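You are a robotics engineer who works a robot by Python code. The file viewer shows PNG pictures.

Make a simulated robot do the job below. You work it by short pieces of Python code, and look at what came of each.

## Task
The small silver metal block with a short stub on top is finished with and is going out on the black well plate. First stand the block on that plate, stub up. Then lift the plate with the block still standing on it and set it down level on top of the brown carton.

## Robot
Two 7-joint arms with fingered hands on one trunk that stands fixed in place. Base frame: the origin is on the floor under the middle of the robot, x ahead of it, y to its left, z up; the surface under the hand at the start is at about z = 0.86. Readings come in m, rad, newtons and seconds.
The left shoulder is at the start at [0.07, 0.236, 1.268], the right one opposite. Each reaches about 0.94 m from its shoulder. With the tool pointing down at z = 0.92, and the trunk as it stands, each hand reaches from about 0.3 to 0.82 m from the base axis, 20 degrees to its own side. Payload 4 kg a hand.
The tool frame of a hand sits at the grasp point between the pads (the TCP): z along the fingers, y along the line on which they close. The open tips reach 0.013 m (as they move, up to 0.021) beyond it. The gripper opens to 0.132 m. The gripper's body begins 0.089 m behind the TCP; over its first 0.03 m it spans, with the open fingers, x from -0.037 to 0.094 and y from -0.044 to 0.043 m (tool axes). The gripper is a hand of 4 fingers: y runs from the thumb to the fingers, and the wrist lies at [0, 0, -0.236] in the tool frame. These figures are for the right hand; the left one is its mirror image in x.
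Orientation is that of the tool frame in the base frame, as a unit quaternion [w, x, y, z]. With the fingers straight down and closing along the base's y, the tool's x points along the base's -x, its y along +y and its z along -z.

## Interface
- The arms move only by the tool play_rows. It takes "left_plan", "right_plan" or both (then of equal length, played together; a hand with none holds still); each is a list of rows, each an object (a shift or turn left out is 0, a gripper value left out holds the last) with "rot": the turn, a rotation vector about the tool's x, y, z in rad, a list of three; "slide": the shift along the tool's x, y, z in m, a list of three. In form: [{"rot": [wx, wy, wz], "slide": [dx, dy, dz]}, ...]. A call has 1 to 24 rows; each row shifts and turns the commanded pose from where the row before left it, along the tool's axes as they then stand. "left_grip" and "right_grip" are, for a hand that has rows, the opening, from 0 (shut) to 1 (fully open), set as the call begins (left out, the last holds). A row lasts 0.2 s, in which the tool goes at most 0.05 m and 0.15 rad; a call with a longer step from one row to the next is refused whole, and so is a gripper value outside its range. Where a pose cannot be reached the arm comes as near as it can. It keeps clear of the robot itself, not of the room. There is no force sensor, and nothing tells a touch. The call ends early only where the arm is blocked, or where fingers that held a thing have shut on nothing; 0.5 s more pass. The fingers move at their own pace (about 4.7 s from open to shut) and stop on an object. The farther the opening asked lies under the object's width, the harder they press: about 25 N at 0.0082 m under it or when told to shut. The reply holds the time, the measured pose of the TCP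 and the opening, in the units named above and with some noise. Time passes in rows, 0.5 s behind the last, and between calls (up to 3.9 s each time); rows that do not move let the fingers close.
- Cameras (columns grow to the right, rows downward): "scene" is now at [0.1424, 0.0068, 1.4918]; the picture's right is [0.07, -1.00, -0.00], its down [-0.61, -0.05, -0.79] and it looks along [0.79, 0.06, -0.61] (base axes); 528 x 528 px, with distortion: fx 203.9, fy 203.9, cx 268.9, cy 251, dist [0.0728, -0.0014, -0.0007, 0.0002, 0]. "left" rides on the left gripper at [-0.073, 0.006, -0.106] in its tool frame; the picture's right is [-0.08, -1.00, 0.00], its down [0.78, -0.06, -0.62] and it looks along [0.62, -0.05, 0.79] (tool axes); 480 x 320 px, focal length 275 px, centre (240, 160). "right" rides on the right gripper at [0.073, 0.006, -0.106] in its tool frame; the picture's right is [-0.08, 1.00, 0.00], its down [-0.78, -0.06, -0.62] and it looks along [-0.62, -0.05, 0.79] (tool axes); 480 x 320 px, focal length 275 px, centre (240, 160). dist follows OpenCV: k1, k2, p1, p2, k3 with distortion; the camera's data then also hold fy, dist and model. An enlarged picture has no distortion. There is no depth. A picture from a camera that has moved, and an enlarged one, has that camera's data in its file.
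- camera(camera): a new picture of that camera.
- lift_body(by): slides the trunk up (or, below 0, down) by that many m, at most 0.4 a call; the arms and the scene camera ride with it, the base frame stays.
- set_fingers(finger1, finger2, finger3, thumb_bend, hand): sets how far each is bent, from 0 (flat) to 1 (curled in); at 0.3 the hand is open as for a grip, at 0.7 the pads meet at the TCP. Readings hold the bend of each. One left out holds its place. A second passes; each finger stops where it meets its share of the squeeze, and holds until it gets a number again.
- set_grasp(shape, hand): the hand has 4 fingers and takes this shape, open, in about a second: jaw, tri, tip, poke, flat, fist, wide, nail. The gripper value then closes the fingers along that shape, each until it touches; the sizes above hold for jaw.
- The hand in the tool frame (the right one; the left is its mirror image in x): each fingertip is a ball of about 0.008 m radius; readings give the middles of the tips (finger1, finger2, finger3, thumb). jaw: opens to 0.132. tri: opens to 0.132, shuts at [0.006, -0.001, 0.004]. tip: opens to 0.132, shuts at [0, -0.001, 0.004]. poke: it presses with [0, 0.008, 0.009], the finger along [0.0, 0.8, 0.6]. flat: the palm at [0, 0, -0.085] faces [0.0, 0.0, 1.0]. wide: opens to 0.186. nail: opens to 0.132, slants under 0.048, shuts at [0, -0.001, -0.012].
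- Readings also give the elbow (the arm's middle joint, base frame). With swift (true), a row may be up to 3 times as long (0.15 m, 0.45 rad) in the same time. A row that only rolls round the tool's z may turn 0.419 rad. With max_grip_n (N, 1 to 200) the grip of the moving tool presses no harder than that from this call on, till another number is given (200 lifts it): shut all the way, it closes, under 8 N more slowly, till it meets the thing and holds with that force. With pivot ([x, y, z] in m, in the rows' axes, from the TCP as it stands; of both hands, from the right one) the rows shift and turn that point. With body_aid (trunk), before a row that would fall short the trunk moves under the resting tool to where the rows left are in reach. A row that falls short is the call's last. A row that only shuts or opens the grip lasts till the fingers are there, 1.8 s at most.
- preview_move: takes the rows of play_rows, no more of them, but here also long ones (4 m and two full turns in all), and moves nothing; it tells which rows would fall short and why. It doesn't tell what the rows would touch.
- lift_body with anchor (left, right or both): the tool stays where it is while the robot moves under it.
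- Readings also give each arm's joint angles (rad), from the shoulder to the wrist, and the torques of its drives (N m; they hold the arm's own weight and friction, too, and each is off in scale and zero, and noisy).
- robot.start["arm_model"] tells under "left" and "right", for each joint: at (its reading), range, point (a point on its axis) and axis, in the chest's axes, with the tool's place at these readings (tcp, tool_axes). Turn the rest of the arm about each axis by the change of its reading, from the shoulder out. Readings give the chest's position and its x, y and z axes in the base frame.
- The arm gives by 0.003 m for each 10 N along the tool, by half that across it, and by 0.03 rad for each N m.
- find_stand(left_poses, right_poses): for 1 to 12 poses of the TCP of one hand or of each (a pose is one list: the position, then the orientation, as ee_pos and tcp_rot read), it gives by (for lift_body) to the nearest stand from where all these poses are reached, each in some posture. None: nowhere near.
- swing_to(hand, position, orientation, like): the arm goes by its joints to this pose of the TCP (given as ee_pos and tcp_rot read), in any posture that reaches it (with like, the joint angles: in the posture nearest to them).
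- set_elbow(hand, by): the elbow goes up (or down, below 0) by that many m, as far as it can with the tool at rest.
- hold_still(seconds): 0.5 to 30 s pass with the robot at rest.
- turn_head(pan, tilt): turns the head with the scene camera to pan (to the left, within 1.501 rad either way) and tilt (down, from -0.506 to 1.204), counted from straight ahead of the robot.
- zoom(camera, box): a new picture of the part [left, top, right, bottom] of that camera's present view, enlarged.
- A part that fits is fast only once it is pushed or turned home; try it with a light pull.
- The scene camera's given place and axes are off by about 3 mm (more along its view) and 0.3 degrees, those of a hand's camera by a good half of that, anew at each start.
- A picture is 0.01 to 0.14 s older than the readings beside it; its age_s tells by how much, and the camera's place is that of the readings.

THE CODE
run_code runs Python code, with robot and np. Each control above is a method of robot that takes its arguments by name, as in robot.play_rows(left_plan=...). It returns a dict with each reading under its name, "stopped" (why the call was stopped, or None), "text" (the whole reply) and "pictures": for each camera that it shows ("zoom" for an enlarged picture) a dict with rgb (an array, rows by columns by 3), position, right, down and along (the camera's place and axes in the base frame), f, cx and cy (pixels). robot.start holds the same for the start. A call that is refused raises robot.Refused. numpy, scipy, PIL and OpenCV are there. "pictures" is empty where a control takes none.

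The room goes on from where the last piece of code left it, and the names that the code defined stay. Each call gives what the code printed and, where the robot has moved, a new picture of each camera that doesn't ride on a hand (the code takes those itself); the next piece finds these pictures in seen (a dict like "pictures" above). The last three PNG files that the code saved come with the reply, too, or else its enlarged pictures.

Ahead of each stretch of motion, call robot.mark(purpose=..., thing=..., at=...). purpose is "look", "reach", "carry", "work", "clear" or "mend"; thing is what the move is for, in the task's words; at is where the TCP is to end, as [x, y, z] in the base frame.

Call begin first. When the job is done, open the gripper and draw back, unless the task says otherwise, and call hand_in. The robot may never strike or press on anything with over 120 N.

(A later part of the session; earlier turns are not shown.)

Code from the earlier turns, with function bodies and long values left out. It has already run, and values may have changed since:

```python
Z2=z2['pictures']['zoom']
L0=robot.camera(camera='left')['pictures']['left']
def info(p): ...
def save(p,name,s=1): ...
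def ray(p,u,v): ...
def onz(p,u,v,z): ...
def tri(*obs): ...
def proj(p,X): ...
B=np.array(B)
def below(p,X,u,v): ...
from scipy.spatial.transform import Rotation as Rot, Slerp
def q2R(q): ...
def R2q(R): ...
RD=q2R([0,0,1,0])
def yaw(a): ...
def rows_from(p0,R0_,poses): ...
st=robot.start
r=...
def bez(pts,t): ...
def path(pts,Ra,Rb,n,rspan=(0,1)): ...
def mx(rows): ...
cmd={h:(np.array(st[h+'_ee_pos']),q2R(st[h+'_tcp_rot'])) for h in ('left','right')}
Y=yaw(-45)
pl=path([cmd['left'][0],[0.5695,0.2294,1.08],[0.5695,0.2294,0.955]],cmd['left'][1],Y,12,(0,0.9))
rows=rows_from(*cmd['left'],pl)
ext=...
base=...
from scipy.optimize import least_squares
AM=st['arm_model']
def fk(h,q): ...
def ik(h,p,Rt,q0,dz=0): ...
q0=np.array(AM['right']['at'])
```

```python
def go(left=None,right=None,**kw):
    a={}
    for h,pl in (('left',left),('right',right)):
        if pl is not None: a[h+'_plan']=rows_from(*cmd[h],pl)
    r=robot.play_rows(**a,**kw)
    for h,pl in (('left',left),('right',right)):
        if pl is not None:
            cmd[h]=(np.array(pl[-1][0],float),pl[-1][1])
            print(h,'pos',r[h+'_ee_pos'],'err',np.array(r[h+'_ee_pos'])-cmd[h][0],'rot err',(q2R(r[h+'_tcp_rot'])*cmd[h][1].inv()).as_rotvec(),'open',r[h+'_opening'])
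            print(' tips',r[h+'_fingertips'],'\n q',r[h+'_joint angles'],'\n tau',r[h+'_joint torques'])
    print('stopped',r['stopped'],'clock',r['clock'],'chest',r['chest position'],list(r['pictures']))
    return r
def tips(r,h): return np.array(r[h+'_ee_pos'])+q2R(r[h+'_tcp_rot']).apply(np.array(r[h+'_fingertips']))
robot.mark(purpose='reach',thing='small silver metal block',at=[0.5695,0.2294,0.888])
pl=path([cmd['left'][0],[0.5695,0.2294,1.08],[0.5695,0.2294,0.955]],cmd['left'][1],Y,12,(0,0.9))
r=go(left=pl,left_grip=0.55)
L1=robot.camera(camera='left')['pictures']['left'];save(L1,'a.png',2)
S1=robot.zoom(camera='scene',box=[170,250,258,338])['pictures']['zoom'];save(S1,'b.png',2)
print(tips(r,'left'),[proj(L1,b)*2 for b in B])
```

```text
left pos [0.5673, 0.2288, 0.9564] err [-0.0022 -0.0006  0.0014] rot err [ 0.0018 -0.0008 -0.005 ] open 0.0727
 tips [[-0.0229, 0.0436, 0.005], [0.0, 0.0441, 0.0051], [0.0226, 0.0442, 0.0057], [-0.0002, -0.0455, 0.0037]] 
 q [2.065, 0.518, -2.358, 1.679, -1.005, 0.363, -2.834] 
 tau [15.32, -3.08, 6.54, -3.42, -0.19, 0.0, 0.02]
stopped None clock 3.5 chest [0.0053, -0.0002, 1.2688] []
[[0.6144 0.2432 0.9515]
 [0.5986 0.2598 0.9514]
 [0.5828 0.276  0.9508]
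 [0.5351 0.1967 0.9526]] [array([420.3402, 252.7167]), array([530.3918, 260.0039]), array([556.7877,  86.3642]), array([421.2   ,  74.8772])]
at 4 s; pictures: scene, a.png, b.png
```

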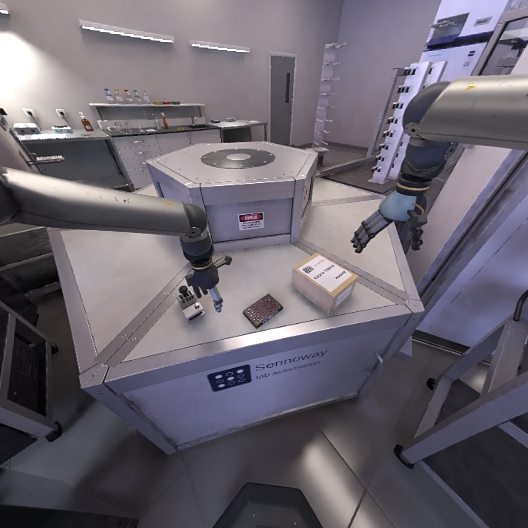

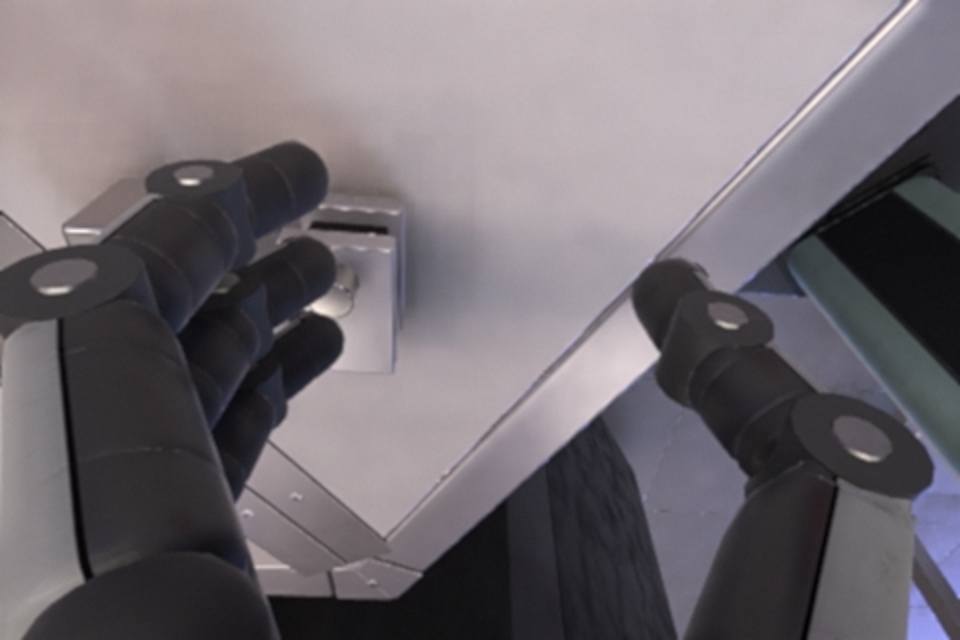

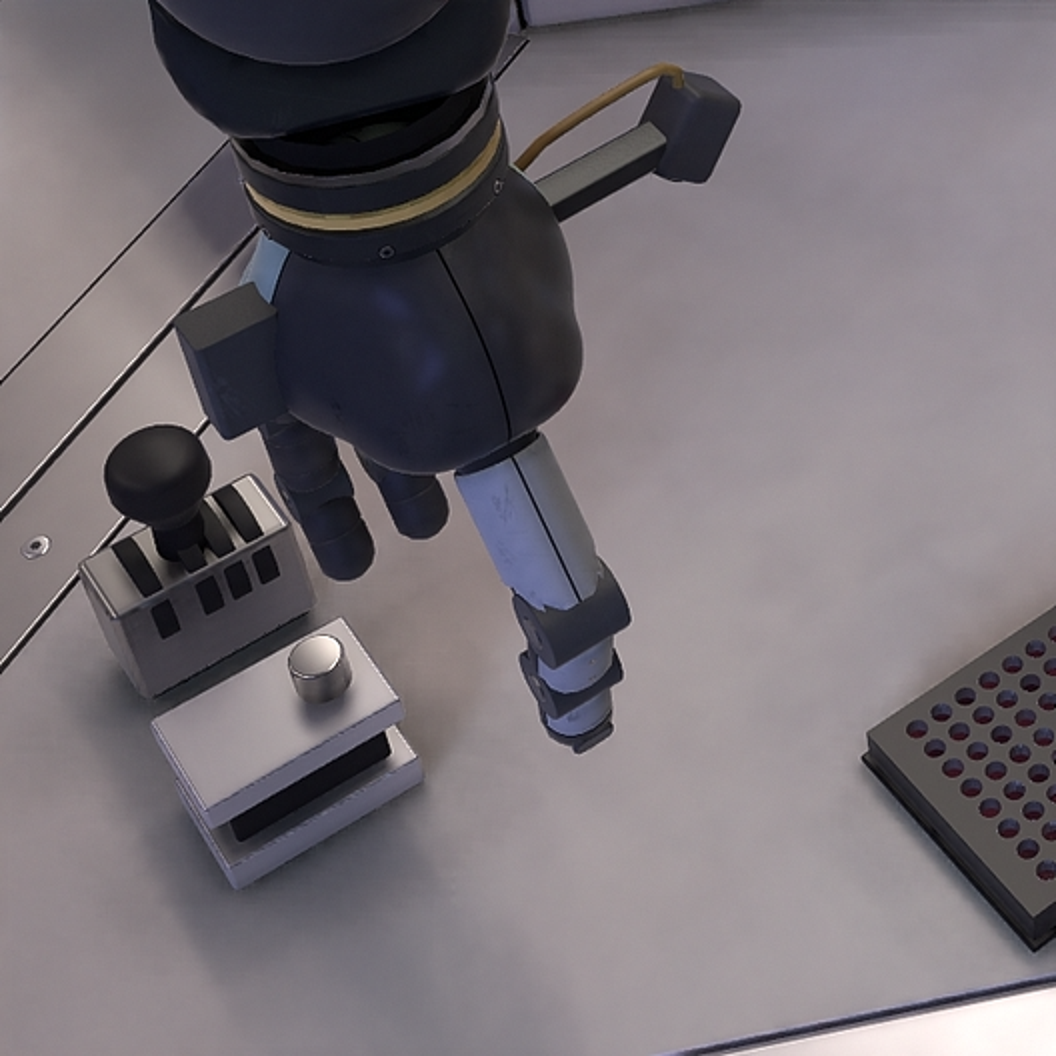

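```python
S2=robot.zoom(camera='scene',box=[167,279,215,327])['pictures']['zoom'];save(S2,'a.png',2)
L2=robot.zoom(camera='left',box=[110,80,260,200])['pictures']['zoom'];save(L2,'b.png',2)
S3=robot.zoom(camera='scene',box=[160,230,380,350])['pictures']['zoom'];save(S3,'c.png',2)
info(S2);info(L2);print(r['text'])
```

```text
{'position': array([0.1427, 0.0065, 1.4924]), 'right': array([ 0.0749, -0.9972, -0.0003]), 'down': array([-0.611 , -0.0456, -0.7903]), 'along': array([ 0.7881,  0.0594, -0.6127]), 'f': np.float64(2267.7), 'cx': np.float64(1116.0), 'cy': np.float64(-306.4), 'age_s': np.float64(0.051)}
{'position': array([0.6246, 0.1823, 1.0627]), 'right': array([-0.6534, -0.757 , -0.0011]), 'down': array([-0.5954,  0.5131,  0.6183]), 'along': array([-0.4675,  0.4047, -0.7859]), 'f': np.float64(732.5), 'cx': np.float64(386.7), 'cy': np.float64(213.3), 'age_s': np.float64(0.047)}
clock: 3.5
left_ee_pos: [0.5673, 0.2288, 0.9564]
left_tcp_rot: [0.0, 0.385, 0.923, 0.001]
left_opening: 0.0727
left_shape: jaw
left_bend: [0.48, 0.48, 0.48, 0.48]
left_fingertips: [[-0.0229, 0.0436, 0.005], [0.0, 0.0441, 0.0051], [0.0226, 0.0442, 0.0057], [-0.0002, -0.0455, 0.0037]]
left_joint angles: [2.065, 0.518, -2.358, 1.679, -1.005, 0.363, -2.834]
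left_joint torques: [15.32, -3.08, 6.54, -3.42, -0.19, 0.0, 0.02]
left_elbow: [0.3572, 0.3871, 1.3977]
right_ee_pos: [0.6259, -0.2754, 1.1635]
right_tcp_rot: [-0.001, 0.0, 1.0, 0.0]
right_opening: 0.1316
right_shape: jaw
right_bend: [0.3, 0.3, 0.3, 0.3]
right_fingertips: [[0.0228, 0.0744, 0.0057], [0.0007, 0.0741, 0.0049], [-0.0235, 0.0738, 0.005], [-0.0003, -0.0743, 0.0042]]
right_joint angles: [2.269, 0.408, -2.295, 1.199, -1.461, 0.726, 0.593]
right_joint torques: [22.12, -5.54, 5.81, -4.21, 0.11, -0.16, -0.13]
right_elbow: [0.3335, -0.3531, 1.464]
left joints allow a turn about the tool's z of: [0.175, -5.934]
trunk travel left (down, up): [-0.747, 0.193]
chest position: [0.0053, -0.0002, 1.2688]
chest axes: [[1.0, 0.0, -0.0042], [0.0, 1.0, 0.0], [0.0042, 0.0, 1.0]]
head pan, tilt: [0.075, 0.654]
at 4 s; pictures: a.png, b.png, c.png
```

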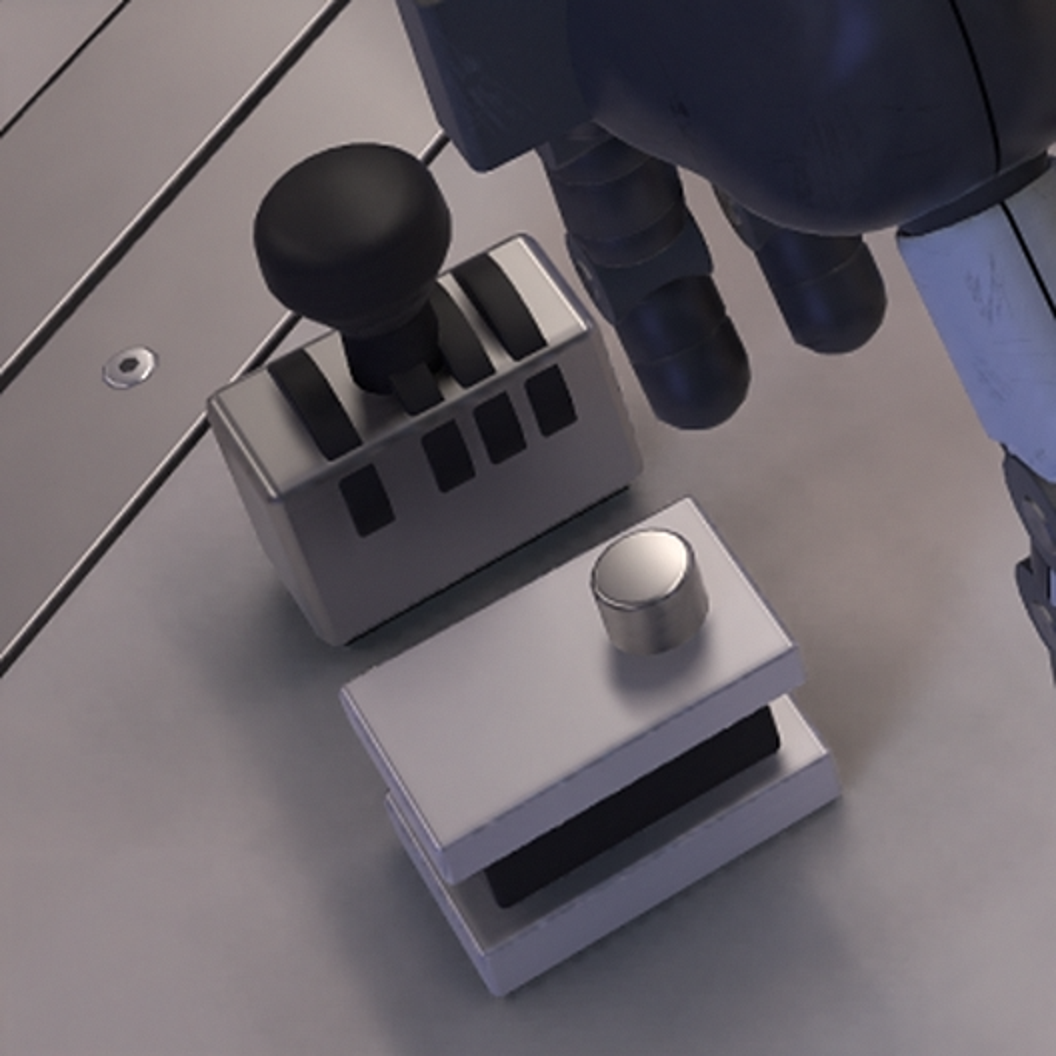

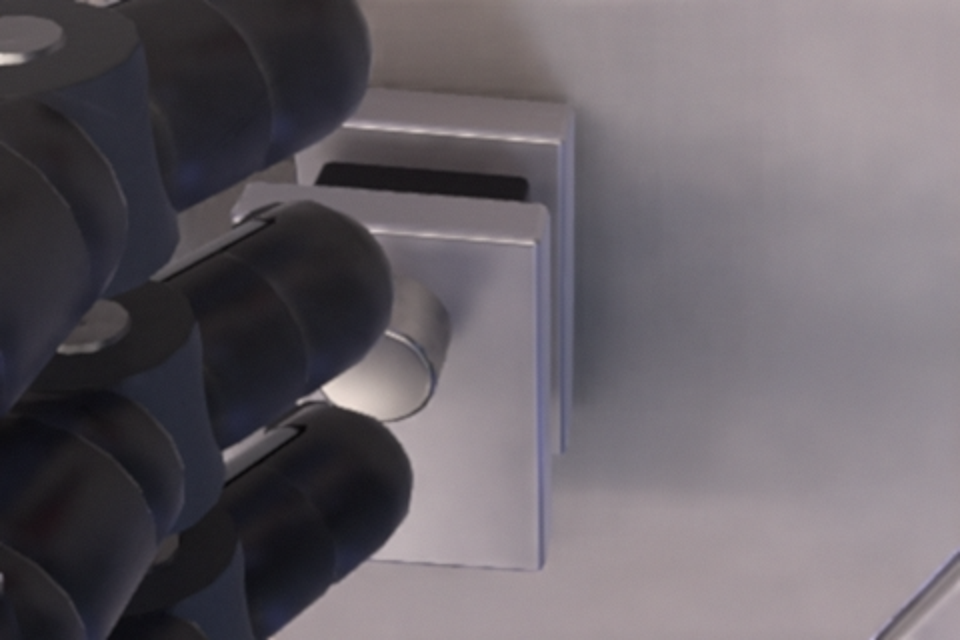

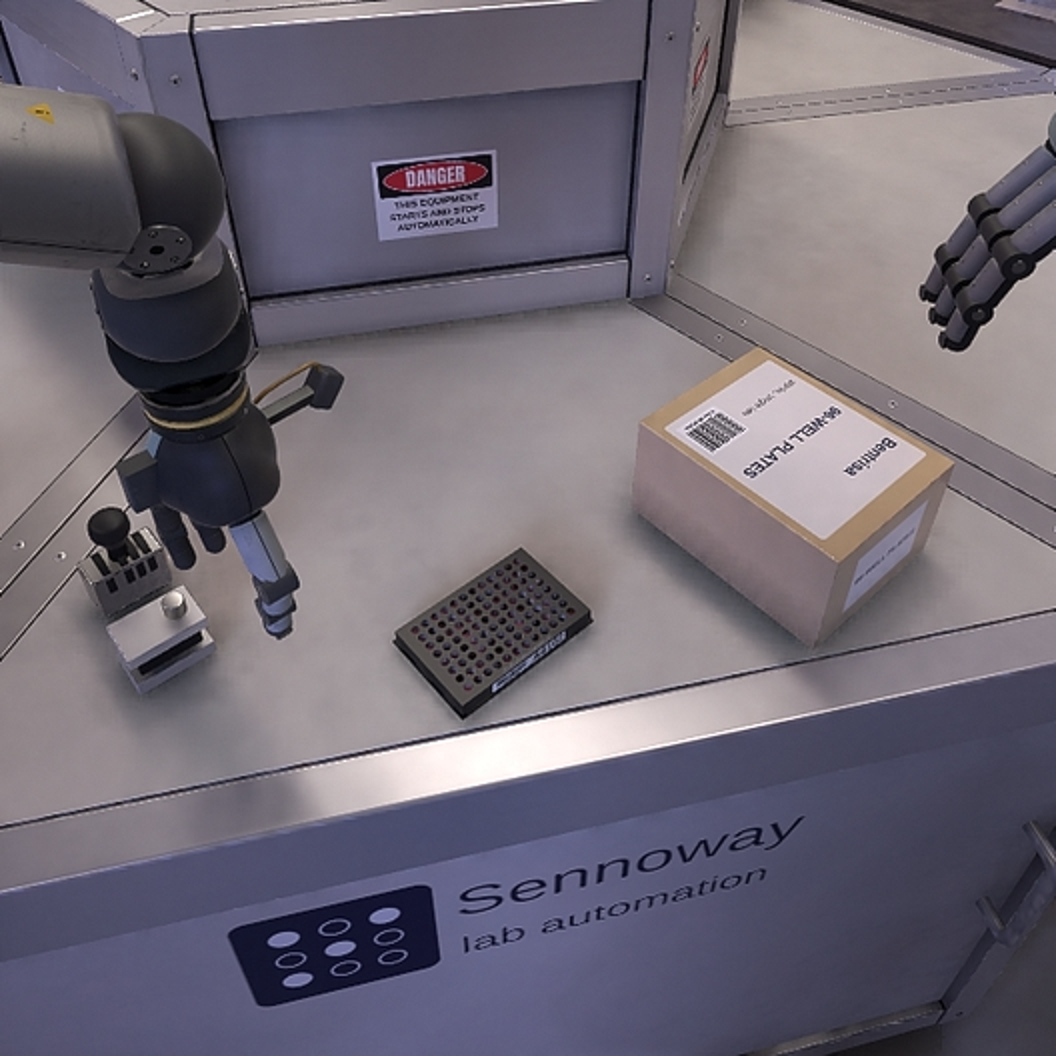

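```python
print(tri((S2,797/2,647/2),(L2,541/2,241/2)),tri((S2,443/2,851/2),(L2,541/2,571/2)),tri((S2,642/2,566/2),(L2,378/2,376/2)))
print('bottom',tri((S2,843/2,795/2),(L2,573/2,104/2)),tri((S2,499/2,997/2),(L2,568/2,425/2)))
for z in (0.894,0.897):
    B2=np.array([onz(S2,u/2,v/2,z) for u,v in [(339,690),(443,851),(797,647),(688,495)]]);print(B2,B2.mean(0))
    d=(B2[2]-B2[1]+B2[3]-B2[0]);print(np.degrees(np.arctan2(d[1],d[0])))
    a,b=onz(L2,541/2,571/2,z),onz(L2,541/2,241/2,z);print(a,b,np.degrees(np.arctan2((b-a)[1],(b-a)[0])),np.linalg.norm(a-b))
s0=onz(S2,340/2,648/2,0.858);s1=onz(S2,636/2,484/2,0.858);print('stamp base',s0,s1)
print('top',below(S2,s0,277/2,500/2),below(S2,s1,590/2,330/2))
print(tri((S2,528/2,233/2),(L1,66/2,231/2)))
T=np.array([onz(S2,u/2,v/2,0.895) for u,v in [(207,400),(277,502),(593,330),(528,233)]]);print(T,T.mean(0))
print('knob',below(S2,T.mean(0),352/2,225/2))
u45=np.array([1,1,0])/2**.5;v45=np.array([1,-1,0])/2**.5
c=B2.mean(0)
for X in (s0,s1,*T): print((X-c)@u45,(X-c)@v45)
k=below(S2,T.mean(0),352/2,235/2);print(k,'knob dia',100/S2['f']*((k-S2['position'])@S2['along']))
```

```text
(array([0.5693, 0.2682, 0.8967]), [0.0022, 0.0022]) (array([0.5288, 0.3097, 0.8979]), [0.0028, 0.0028]) (array([0.5734, 0.2916, 0.9099]), [0.0022, 0.0022])
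bottom (array([0.5696, 0.2684, 0.8568]), [0.002, 0.002]) (array([0.5282, 0.3102, 0.8601]), [0.003, 0.003])
[[0.557  0.3361 0.894 ]
 [0.5299 0.3086 0.894 ]
 [0.5703 0.267  0.894 ]
 [0.5983 0.2945 0.894 ]] [0.5639 0.3016 0.894 ]
-45.518922973106164
[0.5263 0.3162 0.894 ] [0.5683 0.2721 0.894 ] -46.40519175259795 0.06096403185369396
[[0.555  0.3345 0.897 ]
 [0.5279 0.3071 0.897 ]
 [0.5682 0.2657 0.897 ]
 [0.596  0.2931 0.897 ]] [0.5618 0.3001 0.897 ]
-45.5189229731061
[0.528  0.3138 0.897 ] [0.5693 0.2705 0.897 ] -46.40519175259788 0.05987990562037402
stamp base [0.5901 0.3592 0.858 ] [0.6273 0.3217 0.858 ]
top [0.59   0.3594 0.897 ] [0.6278 0.321  0.8979]
(array([0.645 , 0.3384, 0.9044]), [0.0026, 0.0026])
[[0.6108 0.3809 0.895 ]
 [0.5911 0.3605 0.895 ]
 [0.6302 0.322  0.895 ]
 [0.6505 0.341  0.895 ]] [0.6207 0.3511 0.895 ]
knob [0.6207 0.351  0.9295]
0.06187134037265053 -0.021742929458956256
0.06163039100523938 0.03110185021654841
0.09175947113941928 -0.0224741175000292
0.06344950599989879 -0.021928176562562084
0.06392117981676766 0.032923156589269094
0.09170663529652733 0.03381046319717091
[0.6204 0.3515 0.9274] knob dia 0.03276971087414631
at 4 s; pictures: none, as the robot has not moved
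```

```python
tp=tips(r,'left')
print('scene',[proj(S2,t)*2 for t in tp],[proj(S1,t)*2 for t in tp])
print('left',[proj(L1,t)*2 for t in tp],[proj(L2,t)*2 for t in tp])
def totool(p,rr,h):
    R=q2R(rr[h+'_tcp_rot']).inv();o=np.array(rr[h+'_ee_pos'])
    q=dict(p);q['position']=R.apply(p['position']-o)
    for k in ('right','down','along'): q[k]=R.apply(p[k])
    return q
def onx(p,u,v,x):
    o,d=ray(p,u,v);return o+d*(x-o[0])/d[0]
T1=totool(L1,r,'left');T0=totool(L0,st,'left');info(T1);info(T0)
for x in (-0.032,-0.034):
    print('open .073',onx(T1,193/2,175/2,x),onx(T1,146/2,184/2,x),onx(T1,65/2,277/2,x),onx(T1,143/2,268/2,x))
    print('open .132',onx(T0,94/2,176/2,x),onx(T0,43/2,186/2,x),onx(T0,47/2,280/2,x),onx(T0,127/2,270/2,x))
print('thumb',onx(T1,728/2,316/2,-0.011),onx(T1,862/2,438/2,-0.012),onx(T0,830/2,322/2,-0.011),onx(T0,844/2,430/2,-0.012))
ST=totool(S1,r,'left')
print('thumb scene',onx(ST,535/2,690/2,0.011),onx(ST,531/2,633/2,0.012))
```

```text
scene [array([963.7881, 199.7647]), array([829.2365, 270.2687]), array([693.9434, 345.8025]), array([1117.3339,  627.8556])] [array([491.504 , 455.3656]), array([418.0546, 493.8526]), array([344.2003, 535.0853]), array([575.3222, 689.0534])]
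left [array([295.0997, 172.1231]), array([305.4828, 263.0143]), array([315.695 , 334.1857]), array([675.4577, 289.6147])] [array([280.3549,  32.2795]), array([308.042 , 274.6452]), array([335.2734, 464.4267]), array([1294.5968,  345.5763])]
{'position': array([-0.0733,  0.0082, -0.1063]), 'right': array([-0.0782, -0.9969, -0.0008]), 'down': array([ 0.784 , -0.0609, -0.6178]), 'along': array([ 0.6159, -0.0489,  0.7863]), 'f': np.float64(274.7), 'cx': np.float64(240.0), 'cy': np.float64(160.0), 'age_s': np.float64(0.047)}
{'position': array([-0.0732,  0.0055, -0.1056]), 'right': array([-0.0755, -0.9971, -0.    ]), 'down': array([ 0.7829, -0.0592, -0.6194]), 'along': array([ 0.6176, -0.0469,  0.7851]), 'f': np.float64(274.7), 'cx': np.float64(240.0), 'cy': np.float64(160.0), 'age_s': np.float64(0.034)}
open .073 [-0.032   0.053  -0.0192] [-0.032   0.0585 -0.0237] [-0.032   0.0559 -0.0502] [-0.032   0.048  -0.0472]
open .132 [-0.032   0.0648 -0.0217] [-0.032   0.0699 -0.0263] [-0.032   0.0549 -0.0504] [-0.032   0.047  -0.0473]
open .073 [-0.034   0.0508 -0.0234] [-0.034   0.0561 -0.0277] [-0.034   0.0536 -0.0529] [-0.034   0.0461 -0.05  ]
open .132 [-0.034   0.0619 -0.0257] [-0.034   0.0668 -0.0301] [-0.034   0.0525 -0.0531] [-0.034   0.045  -0.0501]
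thumb [-0.011  -0.0458 -0.0207] [-0.012  -0.0552 -0.0515] [-0.011  -0.0687 -0.0205] [-0.012  -0.0553 -0.0497]
thumb scene [ 0.011  -0.0482 -0.0083] [ 0.012  -0.0593 -0.043 ]
at 4 s; pictures: none, as the robot has not moved
```

```python
def path(pts,Ra,Rb,n,rspan=(0,1),ramp=0.35):
    ts=np.linspace(0,1,400);X=np.array([bez(pts,t) for t in ts])
    s=np.r_[0,np.cumsum(np.linalg.norm(np.diff(X,axis=0),axis=1))];s/=max(s[-1],1e-9)
    v=np.minimum(1,np.minimum(ts,1-ts)/ramp);U=np.cumsum(v);U/=U[-1]
    sl=Slerp([0,1],Rot.concatenate([Ra,Rb]));out=[]
    for i in range(1,n+1):
        u=np.interp(i/n,ts,U)
        p=np.array([np.interp(u,s,X[:,k]) for k in range(3)])
        out.append((p,sl(float(np.clip((u-rspan[0])/(rspan[1]-rspan[0]),0,1)))))
    return out
YB=yaw(44.4)
pl=path([cmd['left'][0],[0.5625,0.295,0.96],[0.5635,0.302,0.937]],cmd['left'][1],YB,14,ramp=0.2)
rows=rows_from(*cmd['left'],pl);print(mx(rows))
pts=np.array([[x,y,z] for x in (-0.025,0,0.025) for y,z in ((0.05,0.005),(0.055,-0.02),(0.056,-0.05))])
knob=np.array([0.622,0.352,0.931])
clr=min(np.linalg.norm(p+R.apply(pts)-knob,axis=1).min() for p,R in pl)-0.0165-0.01;print('clear',clr)
t=robot.preview_move(left_plan=rows_from(*cmd['left'],pl+[([0.5635,0.302,0.885],YB),([0.5635,0.302,0.94],YB),([0.602,0.063,0.94],YB),([0.602,0.063,0.90],YB),([0.602,0.063,1.0],YB)]))['text'];print(t)
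if clr>0.012 and t.startswith('every'):
    robot.mark(purpose='reach',thing='small silver metal block',at=[0.5635,0.302,0.885])
    r=go(left=pl,left_grip=0.65)
    L3=robot.camera(camera='left')['pictures']['left'];save(L3,'a.png',2)
    L4=robot.zoom(camera='left',box=[165,40,330,150])['pictures']['zoom'];save(L4,'c.png',2)
    S4=robot.zoom(camera='scene',box=[145,255,225,335])['pictures']['zoom'];save(S4,'b.png',2)
    info(L3);info(L4)
```

```text
(np.float64(0.007112161353192132), np.float64(0.13931554931386533))
clear 0.0223180953135197
every row is in reach
left fingertips at the last pose, as now bent (base frame): [[0.585, 0.11, 0.996], [0.569, 0.094, 0.996], [0.553, 0.078, 0.996], [0.632, 0.03, 0.996]]
left pos [0.5602, 0.3031, 0.9377] err [-0.0033  0.0011  0.0007] rot err [-0.0023  0.0056  0.0028] open 0.0849
 tips [[-0.0226, 0.051, 0.0064], [0.0007, 0.0514, 0.0064], [0.0224, 0.0507, 0.0062], [-0.0002, -0.0515, 0.0042]] 
 q [1.894, 0.761, -2.126, 1.63, -1.227, 0.213, -1.522] 
 tau [14.34, -4.38, 7.66, -2.68, -0.22, 0.1, 0.01]
stopped None clock 6.6 chest [0.0051, 0.0003, 1.2691] []
{'position': array([0.6102, 0.359 , 1.0433]), 'right': array([ 0.7548, -0.6559, -0.001 ]), 'down': array([-0.5135, -0.592 ,  0.6212]), 'along': array([-0.408 , -0.4683, -0.7837]), 'f': np.float64(274.7), 'cx': np.float64(240.0), 'cy': np.float64(160.0), 'age_s': np.float64(0.036)}
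{'position': array([0.6102, 0.359 , 1.0433]), 'right': array([ 0.7548, -0.6559, -0.001 ]), 'down': array([-0.5135, -0.592 ,  0.6212]), 'along': array([-0.408 , -0.4683, -0.7837]), 'f': np.float64(799.1), 'cx': np.float64(218.2), 'cy': np.float64(349.1), 'age_s': np.float64(0.036)}
at 7 s; pictures: scene, a.png, c.png, b.png
```

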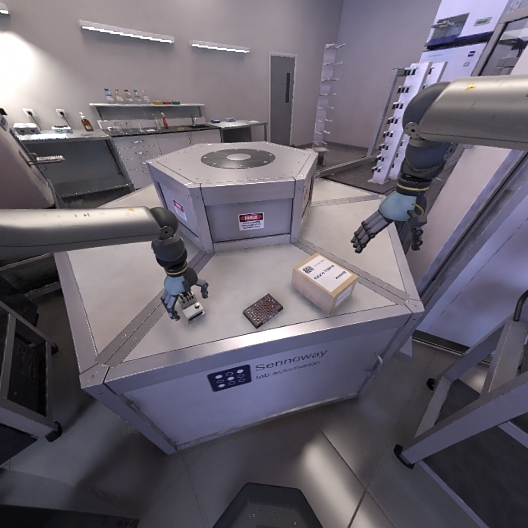

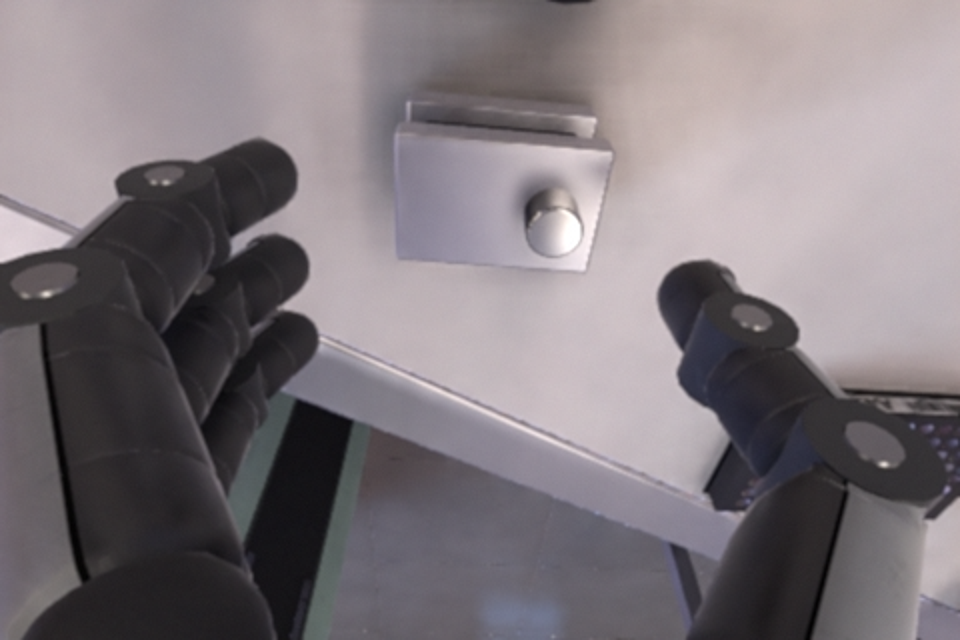

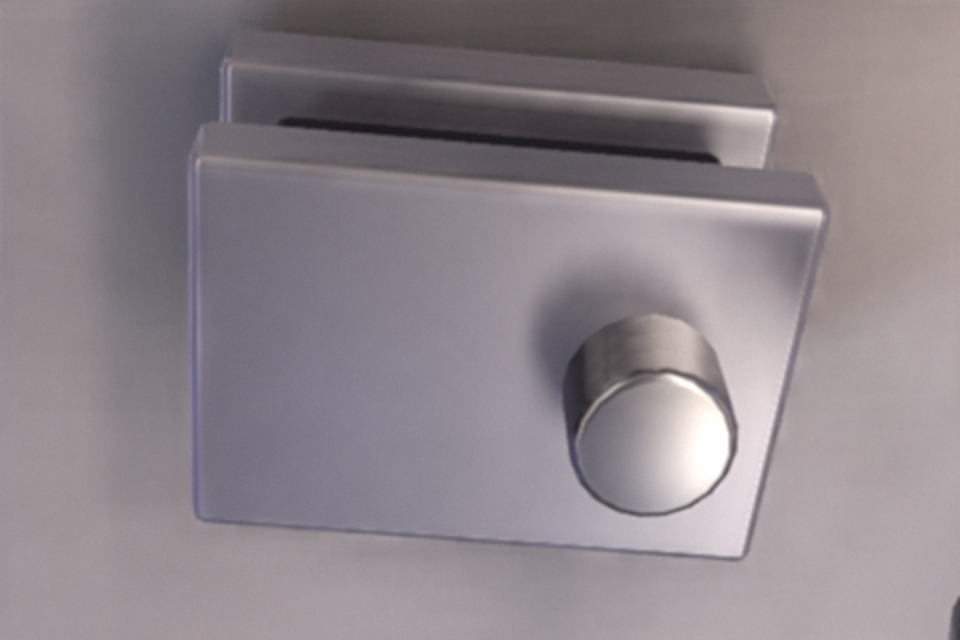

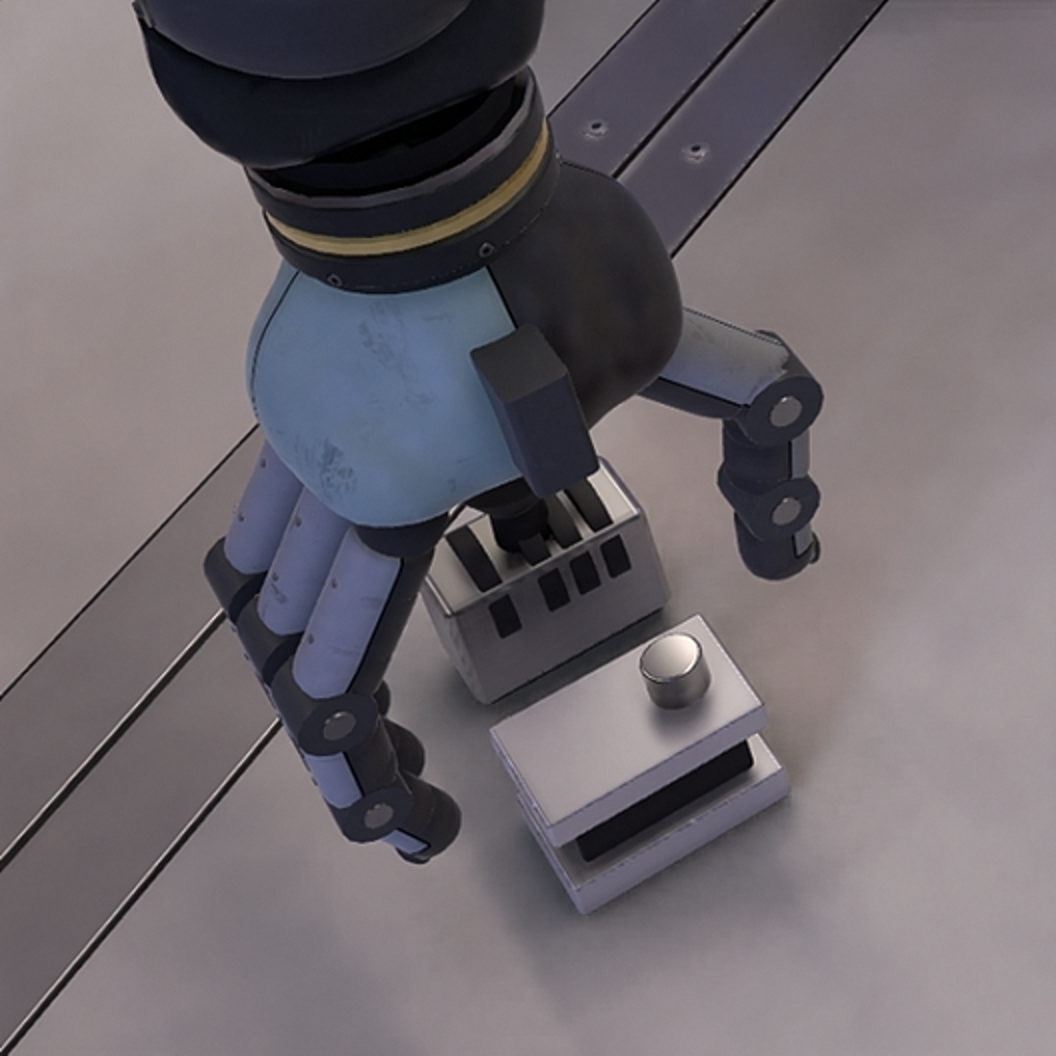

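```python
pix=[(188,157),(193,521),(747,560),(831,210)]
for z in (0.896,0.899,0.902):
    B3=np.array([onz(L4,u/2,v/2,z) for u,v in pix]);d=(B3[2]-B3[1]+B3[3]-B3[0])
    print(z,B3.mean(0),[round(float(np.linalg.norm(B3[i]-B3[(i+1)%4])),4) for i in range(4)],np.degrees(np.arctan2(d[1],d[0])))
for a,b in zip([(339,690),(443,851),(797,647),(688,495)],pix): print(tri((S2,a[0]/2,a[1]/2),(L4,b[0]/2,b[1]/2)))
print('LL',tri((L2,378/2,376/2),(L4,654/2,443/2)))
tp=tips(r,'left');print(tp)
print([proj(L3,t)*2 for t in tp],[proj(S4,t)*2 for t in tp])
for i in range(4):
    rr=robot.camera(camera='left');print(rr['pictures']['left']['position'],rr.get('left_ee_pos'))
T3=totool(L3,r,'left');info(T3)
```

```text
0.896 [0.5651 0.2988 0.896 ] [0.0397, 0.0607, 0.0397, 0.0606] -45.728688464214734
0.899 [0.566  0.3001 0.899 ] [0.0389, 0.0595, 0.0389, 0.0594] -45.72868846421471
0.902 [0.5669 0.3013 0.902 ] [0.0381, 0.0582, 0.0381, 0.0581] -45.72868846421467
(array([0.5571, 0.335 , 0.8947]), [0.001, 0.001])
(array([0.5291, 0.3071, 0.8957]), [0.0007, 0.0007])
(array([0.5707, 0.265 , 0.8961]), [0.0021, 0.0021])
(array([0.5989, 0.2925, 0.8958]), [0.0021, 0.0021])
LL (array([0.5762, 0.291 , 0.9141]), [0.0013, 0.0013])
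[[0.5405 0.3553 0.9313]
 [0.5236 0.3392 0.9314]
 [0.5086 0.3235 0.9317]
 [0.5965 0.2665 0.9334]]
[array([246.807 , 172.9335]), array([262.8675, 264.6805]), array([278.8777, 334.6297]), array([684.9563, 293.6203])] [array([348.4498, 689.8774]), array([381.5369, 750.9698]), array([417.8932, 807.2813]), array([769.2341, 529.6109])]
[0.6102 0.359  1.0433] None
[0.6102 0.359  1.0433] None
[0.6102 0.359  1.0433] None
[0.6102 0.359  1.0433] None
{'position': array([-0.0743,  0.005 , -0.106 ]), 'right': array([-0.0776, -0.9969, -0.0017]), 'down': array([ 0.7847, -0.0601, -0.617 ]), 'along': array([ 0.6149, -0.0492,  0.787 ]), 'f': np.float64(274.7), 'cx': np.float64(240.0), 'cy': np.float64(160.0), 'age_s': np.float64(0.036)}
at 7 s; pictures: none, as the robot has not moved
```

```python
G=np.array([0.5668,0.3024,0.8855])
robot.mark(purpose='reach',thing='small silver metal block',at=[0.564,0.303,0.886])
r=go(left=path([cmd['left'][0],[G[0],G[1],0.92],G],YB,YB,5))
r=go(left=[(G,YB)],left_grip=0.0,max_grip_n=20)
L5=robot.camera(camera='left')['pictures']['left'];save(L5,'a.png',2)
S5=robot.zoom(camera='scene',box=[160,275,220,335])['pictures']['zoom'];save(S5,'b.png',2)
rg=r
```

```text
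left pos [0.5648, 0.3033, 0.8858] err [-0.002   0.0009  0.0003] rot err [-0.0015  0.0037 -0.0017] open 0.0849
 tips [[-0.0226, 0.051, 0.0064], [0.0007, 0.0514, 0.0064], [0.0224, 0.0507, 0.0062], [-0.0002, -0.0515, 0.0042]] 
 q [1.787, 0.735, -2.142, 1.573, -1.145, 0.161, -1.541] 
 tau [15.46, -3.15, 7.28, -1.74, -0.12, 0.02, 0.03]
stopped None clock 7.9 chest [0.0053, 0.0004, 1.2691] []
left pos [0.5647, 0.3033, 0.8861] err [-0.0021  0.0009  0.0006] rot err [-0.0015  0.0037 -0.0017] open 0.045
 tips [[-0.0233, 0.0294, 0.0062], [0.0004, 0.029, 0.005], [0.0233, 0.0287, 0.0059], [0.0003, -0.0336, 0.0031]] 
 q [1.787, 0.735, -2.142, 1.573, -1.147, 0.161, -1.541] 
 tau [15.59, -3.94, 7.54, -2.11, -0.17, 0.02, -0.01]
stopped None clock 10.6 chest [0.0053, 0.0004, 1.2691] []
at 11 s; pictures: scene, a.png, b.png
```

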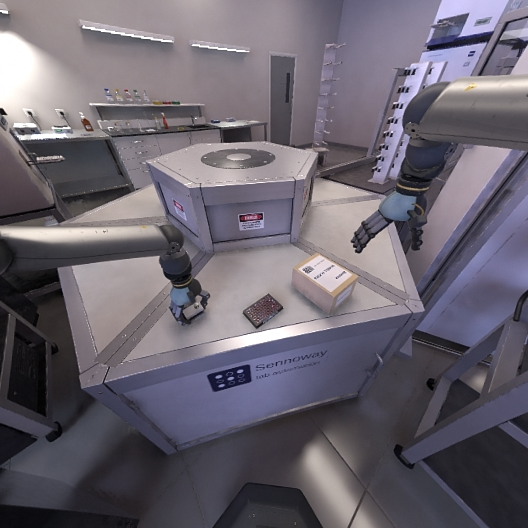

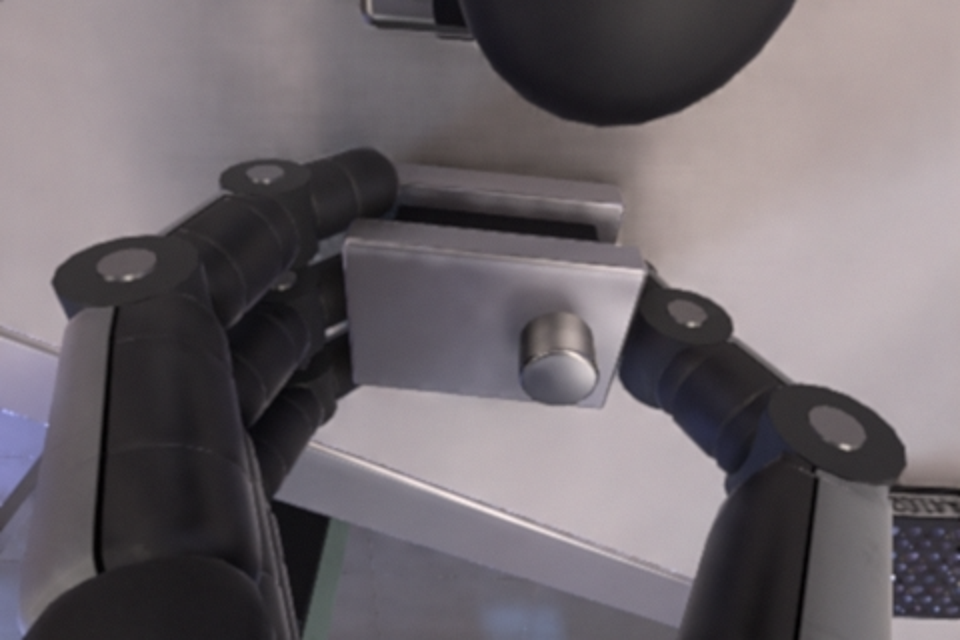

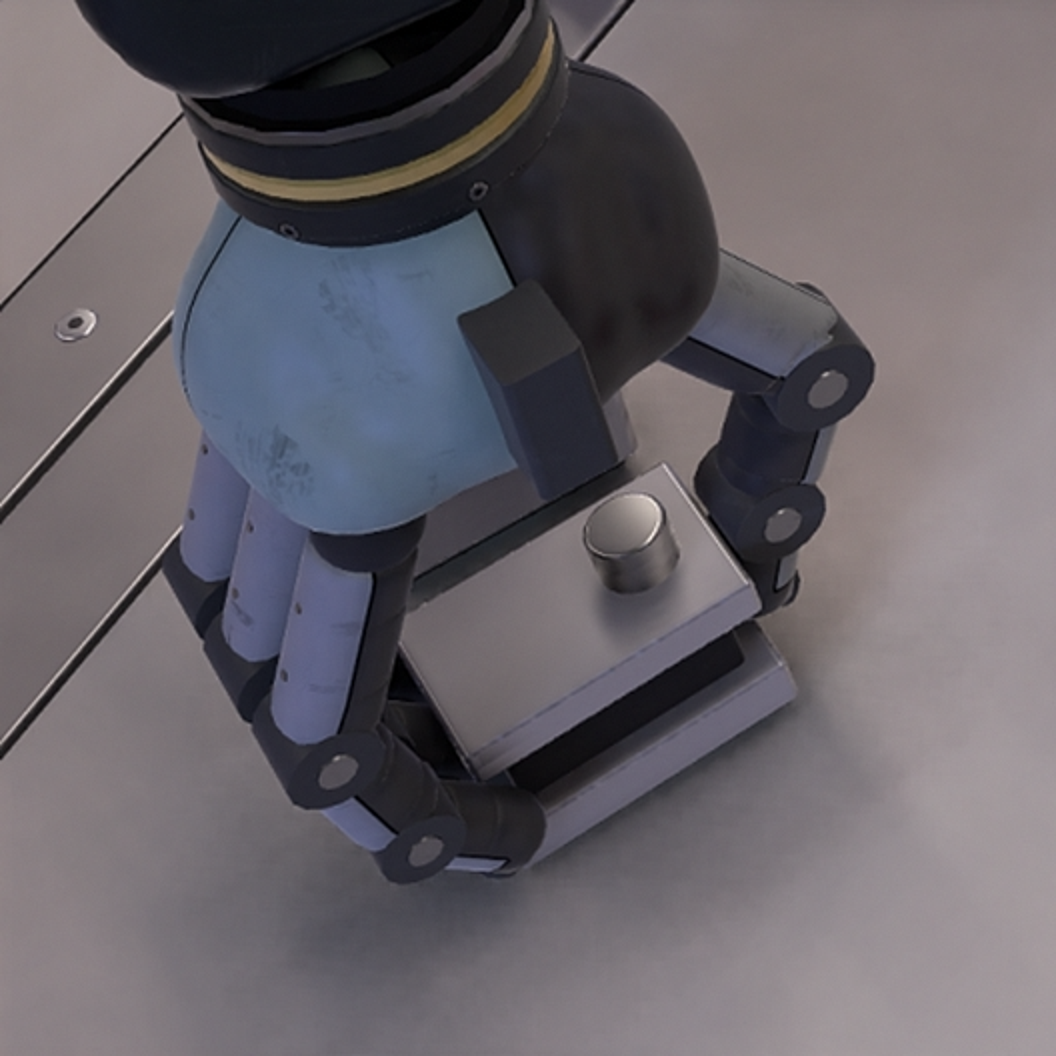

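```python
robot.mark(purpose='carry',thing='small silver metal block',at=[0.602,0.065,0.900])
H=np.array([0.6035,0.0645,0.913])
pl=path([G,G+[0,0,0.075],[0.585,0.19,0.96],H+[0,0,0.055],H],YB,yaw(45),13)
print(mx(rows_from(*cmd['left'],pl)))
r=go(left=pl)
L6=robot.camera(camera='left')['pictures']['left'];save(L6,'a.png',2)
S6=robot.zoom(camera='scene',box=[228,268,298,338])['pictures']['zoom'];save(S6,'b.png',2)
```

```text
(np.float64(0.034541063373152284), np.float64(0.0012392948273026532))
left pos [0.6005, 0.0638, 0.9131] err [-0.003  -0.0007  0.0001] rot err [ 0.0008 -0.0018 -0.0032] open 0.0452
 tips [[-0.0232, 0.0282, 0.0053], [0.0004, 0.029, 0.005], [0.0233, 0.0287, 0.0059], [0.0003, -0.0336, 0.0031]] 
 q [1.735, 0.18, -2.0, 1.293, -1.225, 0.257, -1.232] 
 tau [17.69, -0.86, 7.15, -2.94, -0.09, 0.06, -0.06]
stopped None clock 13.6 chest [0.0061, -0.0003, 1.2674] []
at 14 s; pictures: scene, a.png, b.png
```

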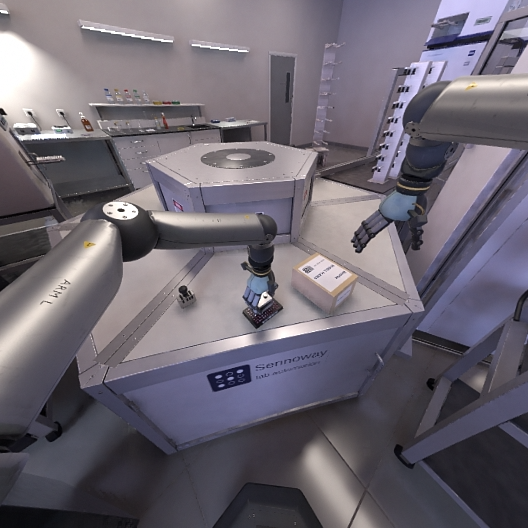

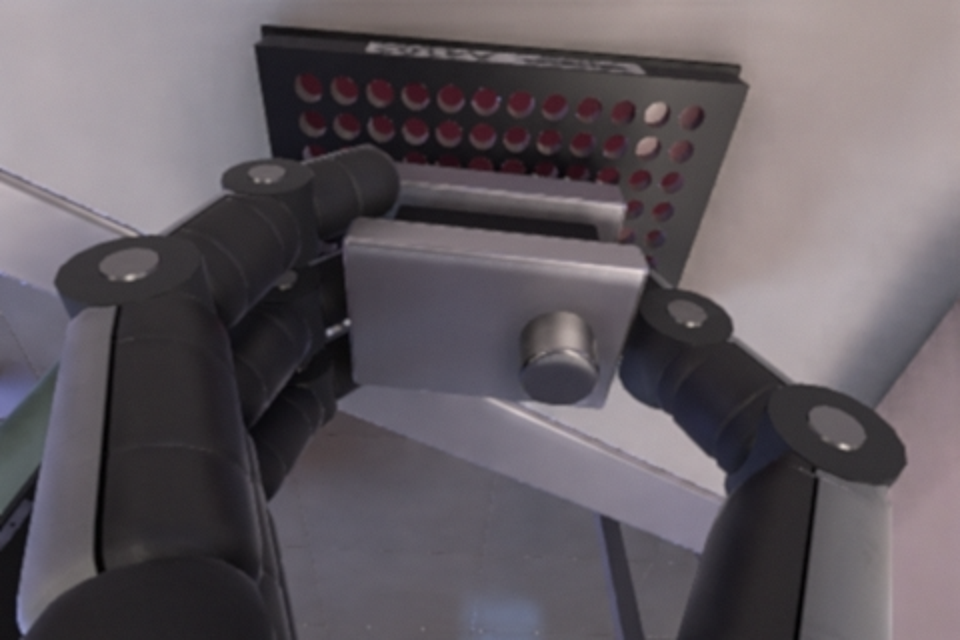

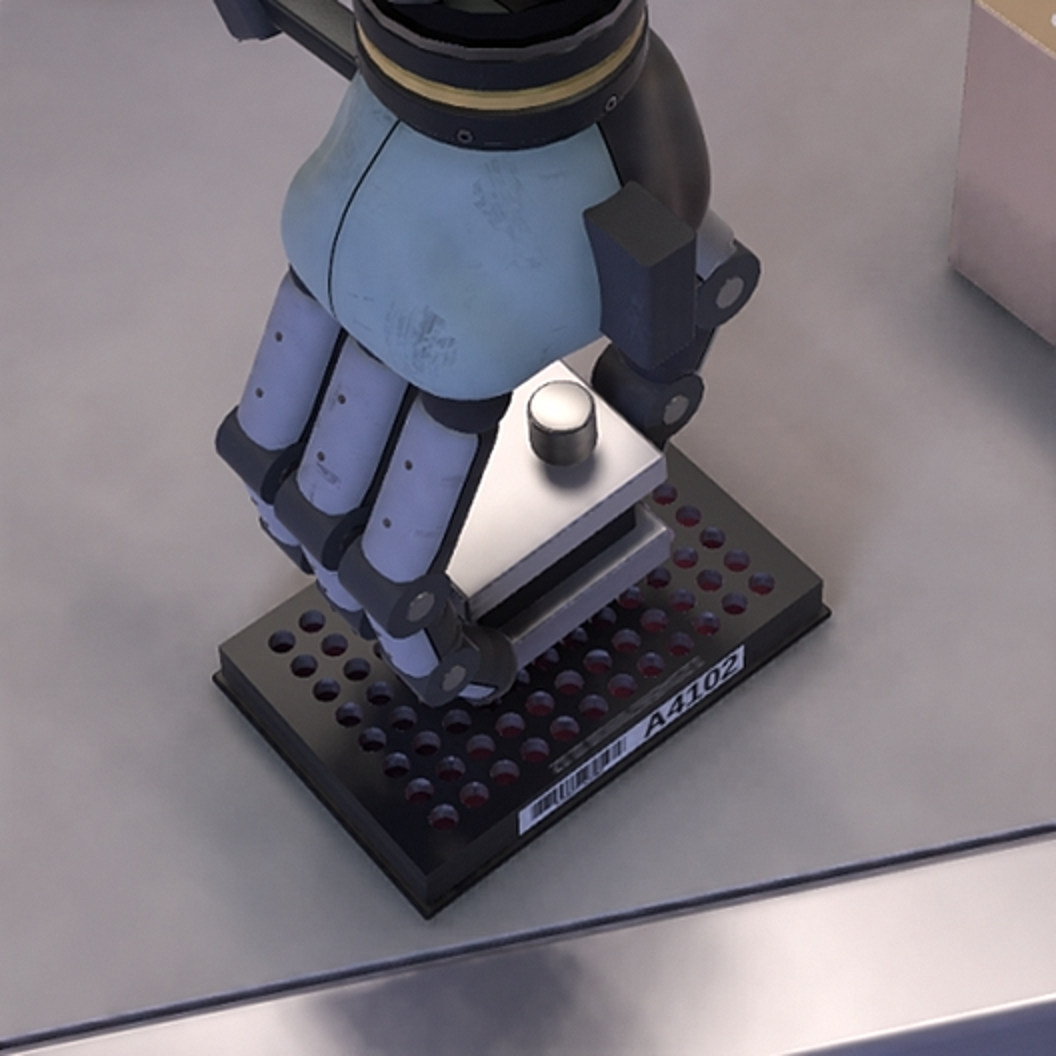

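```python
for z in (0.871,0.873,0.875):
    a,b=onz(L6,309/2,88/2,z),onz(L6,692/2,117/2,z);print(z,np.linalg.norm(a-b),(a+b)/2-0.0315*u45,np.degrees(np.arctan2((b-a)[1],(b-a)[0])))
pix=[(343,248),(355,385),(604,408),(649,272)]
for z in (0.924,0.926,0.928):
    B3=np.array([onz(L6,u/2,v/2,z) for u,v in pix]);d=(B3[2]-B3[1]+B3[3]-B3[0])
    print(z,B3.mean(0),[round(float(np.linalg.norm(B3[i]-B3[(i+1)%4])),4) for i in range(4)],np.degrees(np.arctan2(d[1],d[0])))
a,b=onz(S6,281/2,641/2,0.870),onz(S6,762/2,583/2,0.870);print('scene plate',(a+b)/2,np.linalg.norm(a-b),np.hypot(0.099,0.063))
a,b=onz(S6,468/2,600/2,0.9225),onz(S6,560/2,359/2,0.9225);print('scene block',(a+b)/2)
```

```text
0.871 0.10109343087852234 [0.6035 0.0602 0.871 ] -44.92646271804582
0.873 0.09973647207478376 [0.6039 0.0607 0.873 ] -44.92646271804585
0.875 0.09837951327104516 [0.6042 0.0612 0.875 ] -44.92646271804586
0.924 [0.5996 0.0582 0.924 ] [0.0386, 0.0624, 0.041, 0.0628] -47.060088016836296
0.926 [0.6007 0.0595 0.926 ] [0.0378, 0.0611, 0.0402, 0.0615] -47.06008801683634
0.928 [0.6017 0.0608 0.928 ] [0.037, 0.0598, 0.0393, 0.0602] -47.06008801683632
scene plate [0.6017 0.0631 0.87  ] 0.11721519203505099 0.11734564329364768
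scene block [0.6007 0.0638 0.9225]
at 14 s; pictures: none, as the robot has not moved
```

```python
D=np.array([0.6052,0.0643,0.8990])
robot.mark(purpose='carry',thing='small silver metal block',at=[0.603,0.064,0.900])
r=go(left=path([H,[D[0],D[1],0.908],D],yaw(45),yaw(45),4))
robot.mark(purpose='clear',thing='small silver metal block',at=[0.50,0.36,1.08])
r=go(left=[(D,yaw(45))],left_grip=0.64)
L7=robot.camera(camera='left')['pictures']['left'];save(L7,'a.png',2)
S7=robot.zoom(camera='scene',box=[228,268,298,338])['pictures']['zoom'];save(S7,'b.png',2)
```

```text
left pos [0.602, 0.0651, 0.901] err [-0.0032  0.0008  0.002 ] rot err [ 0.0008 -0.0018 -0.0032] open 0.0449
 tips [[-0.0232, 0.0282, 0.0053], [-0.0003, 0.0275, 0.0043], [0.0232, 0.0281, 0.0054], [0.0003, -0.0336, 0.0031]] 
 q [1.71, 0.175, -2.011, 1.278, -1.21, 0.246, -1.241] 
 tau [16.23, -1.08, 6.03, -2.79, -0.31, 0.13, -0.06]
stopped None clock 15.5 chest [0.0057, -0.0005, 1.2675] []
left pos [0.6023, 0.0645, 0.8994] err [-0.0029  0.0002  0.0004] rot err [ 0.0008 -0.0018 -0.0032] open 0.0836
 tips [[-0.0229, 0.0498, 0.0055], [0.0003, 0.05, 0.0068], [0.0224, 0.0511, 0.0054], [-0.0001, -0.0513, 0.003]] 
 q [1.71, 0.175, -2.011, 1.278, -1.206, 0.243, -1.241] 
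 tau [17.15, -0.59, 6.75, -2.61, -0.19, 0.1, -0.02]
stopped None clock 17.3 chest [0.0058, -0.0004, 1.2674] []
at 17 s; pictures: scene, a.png, b.png
```

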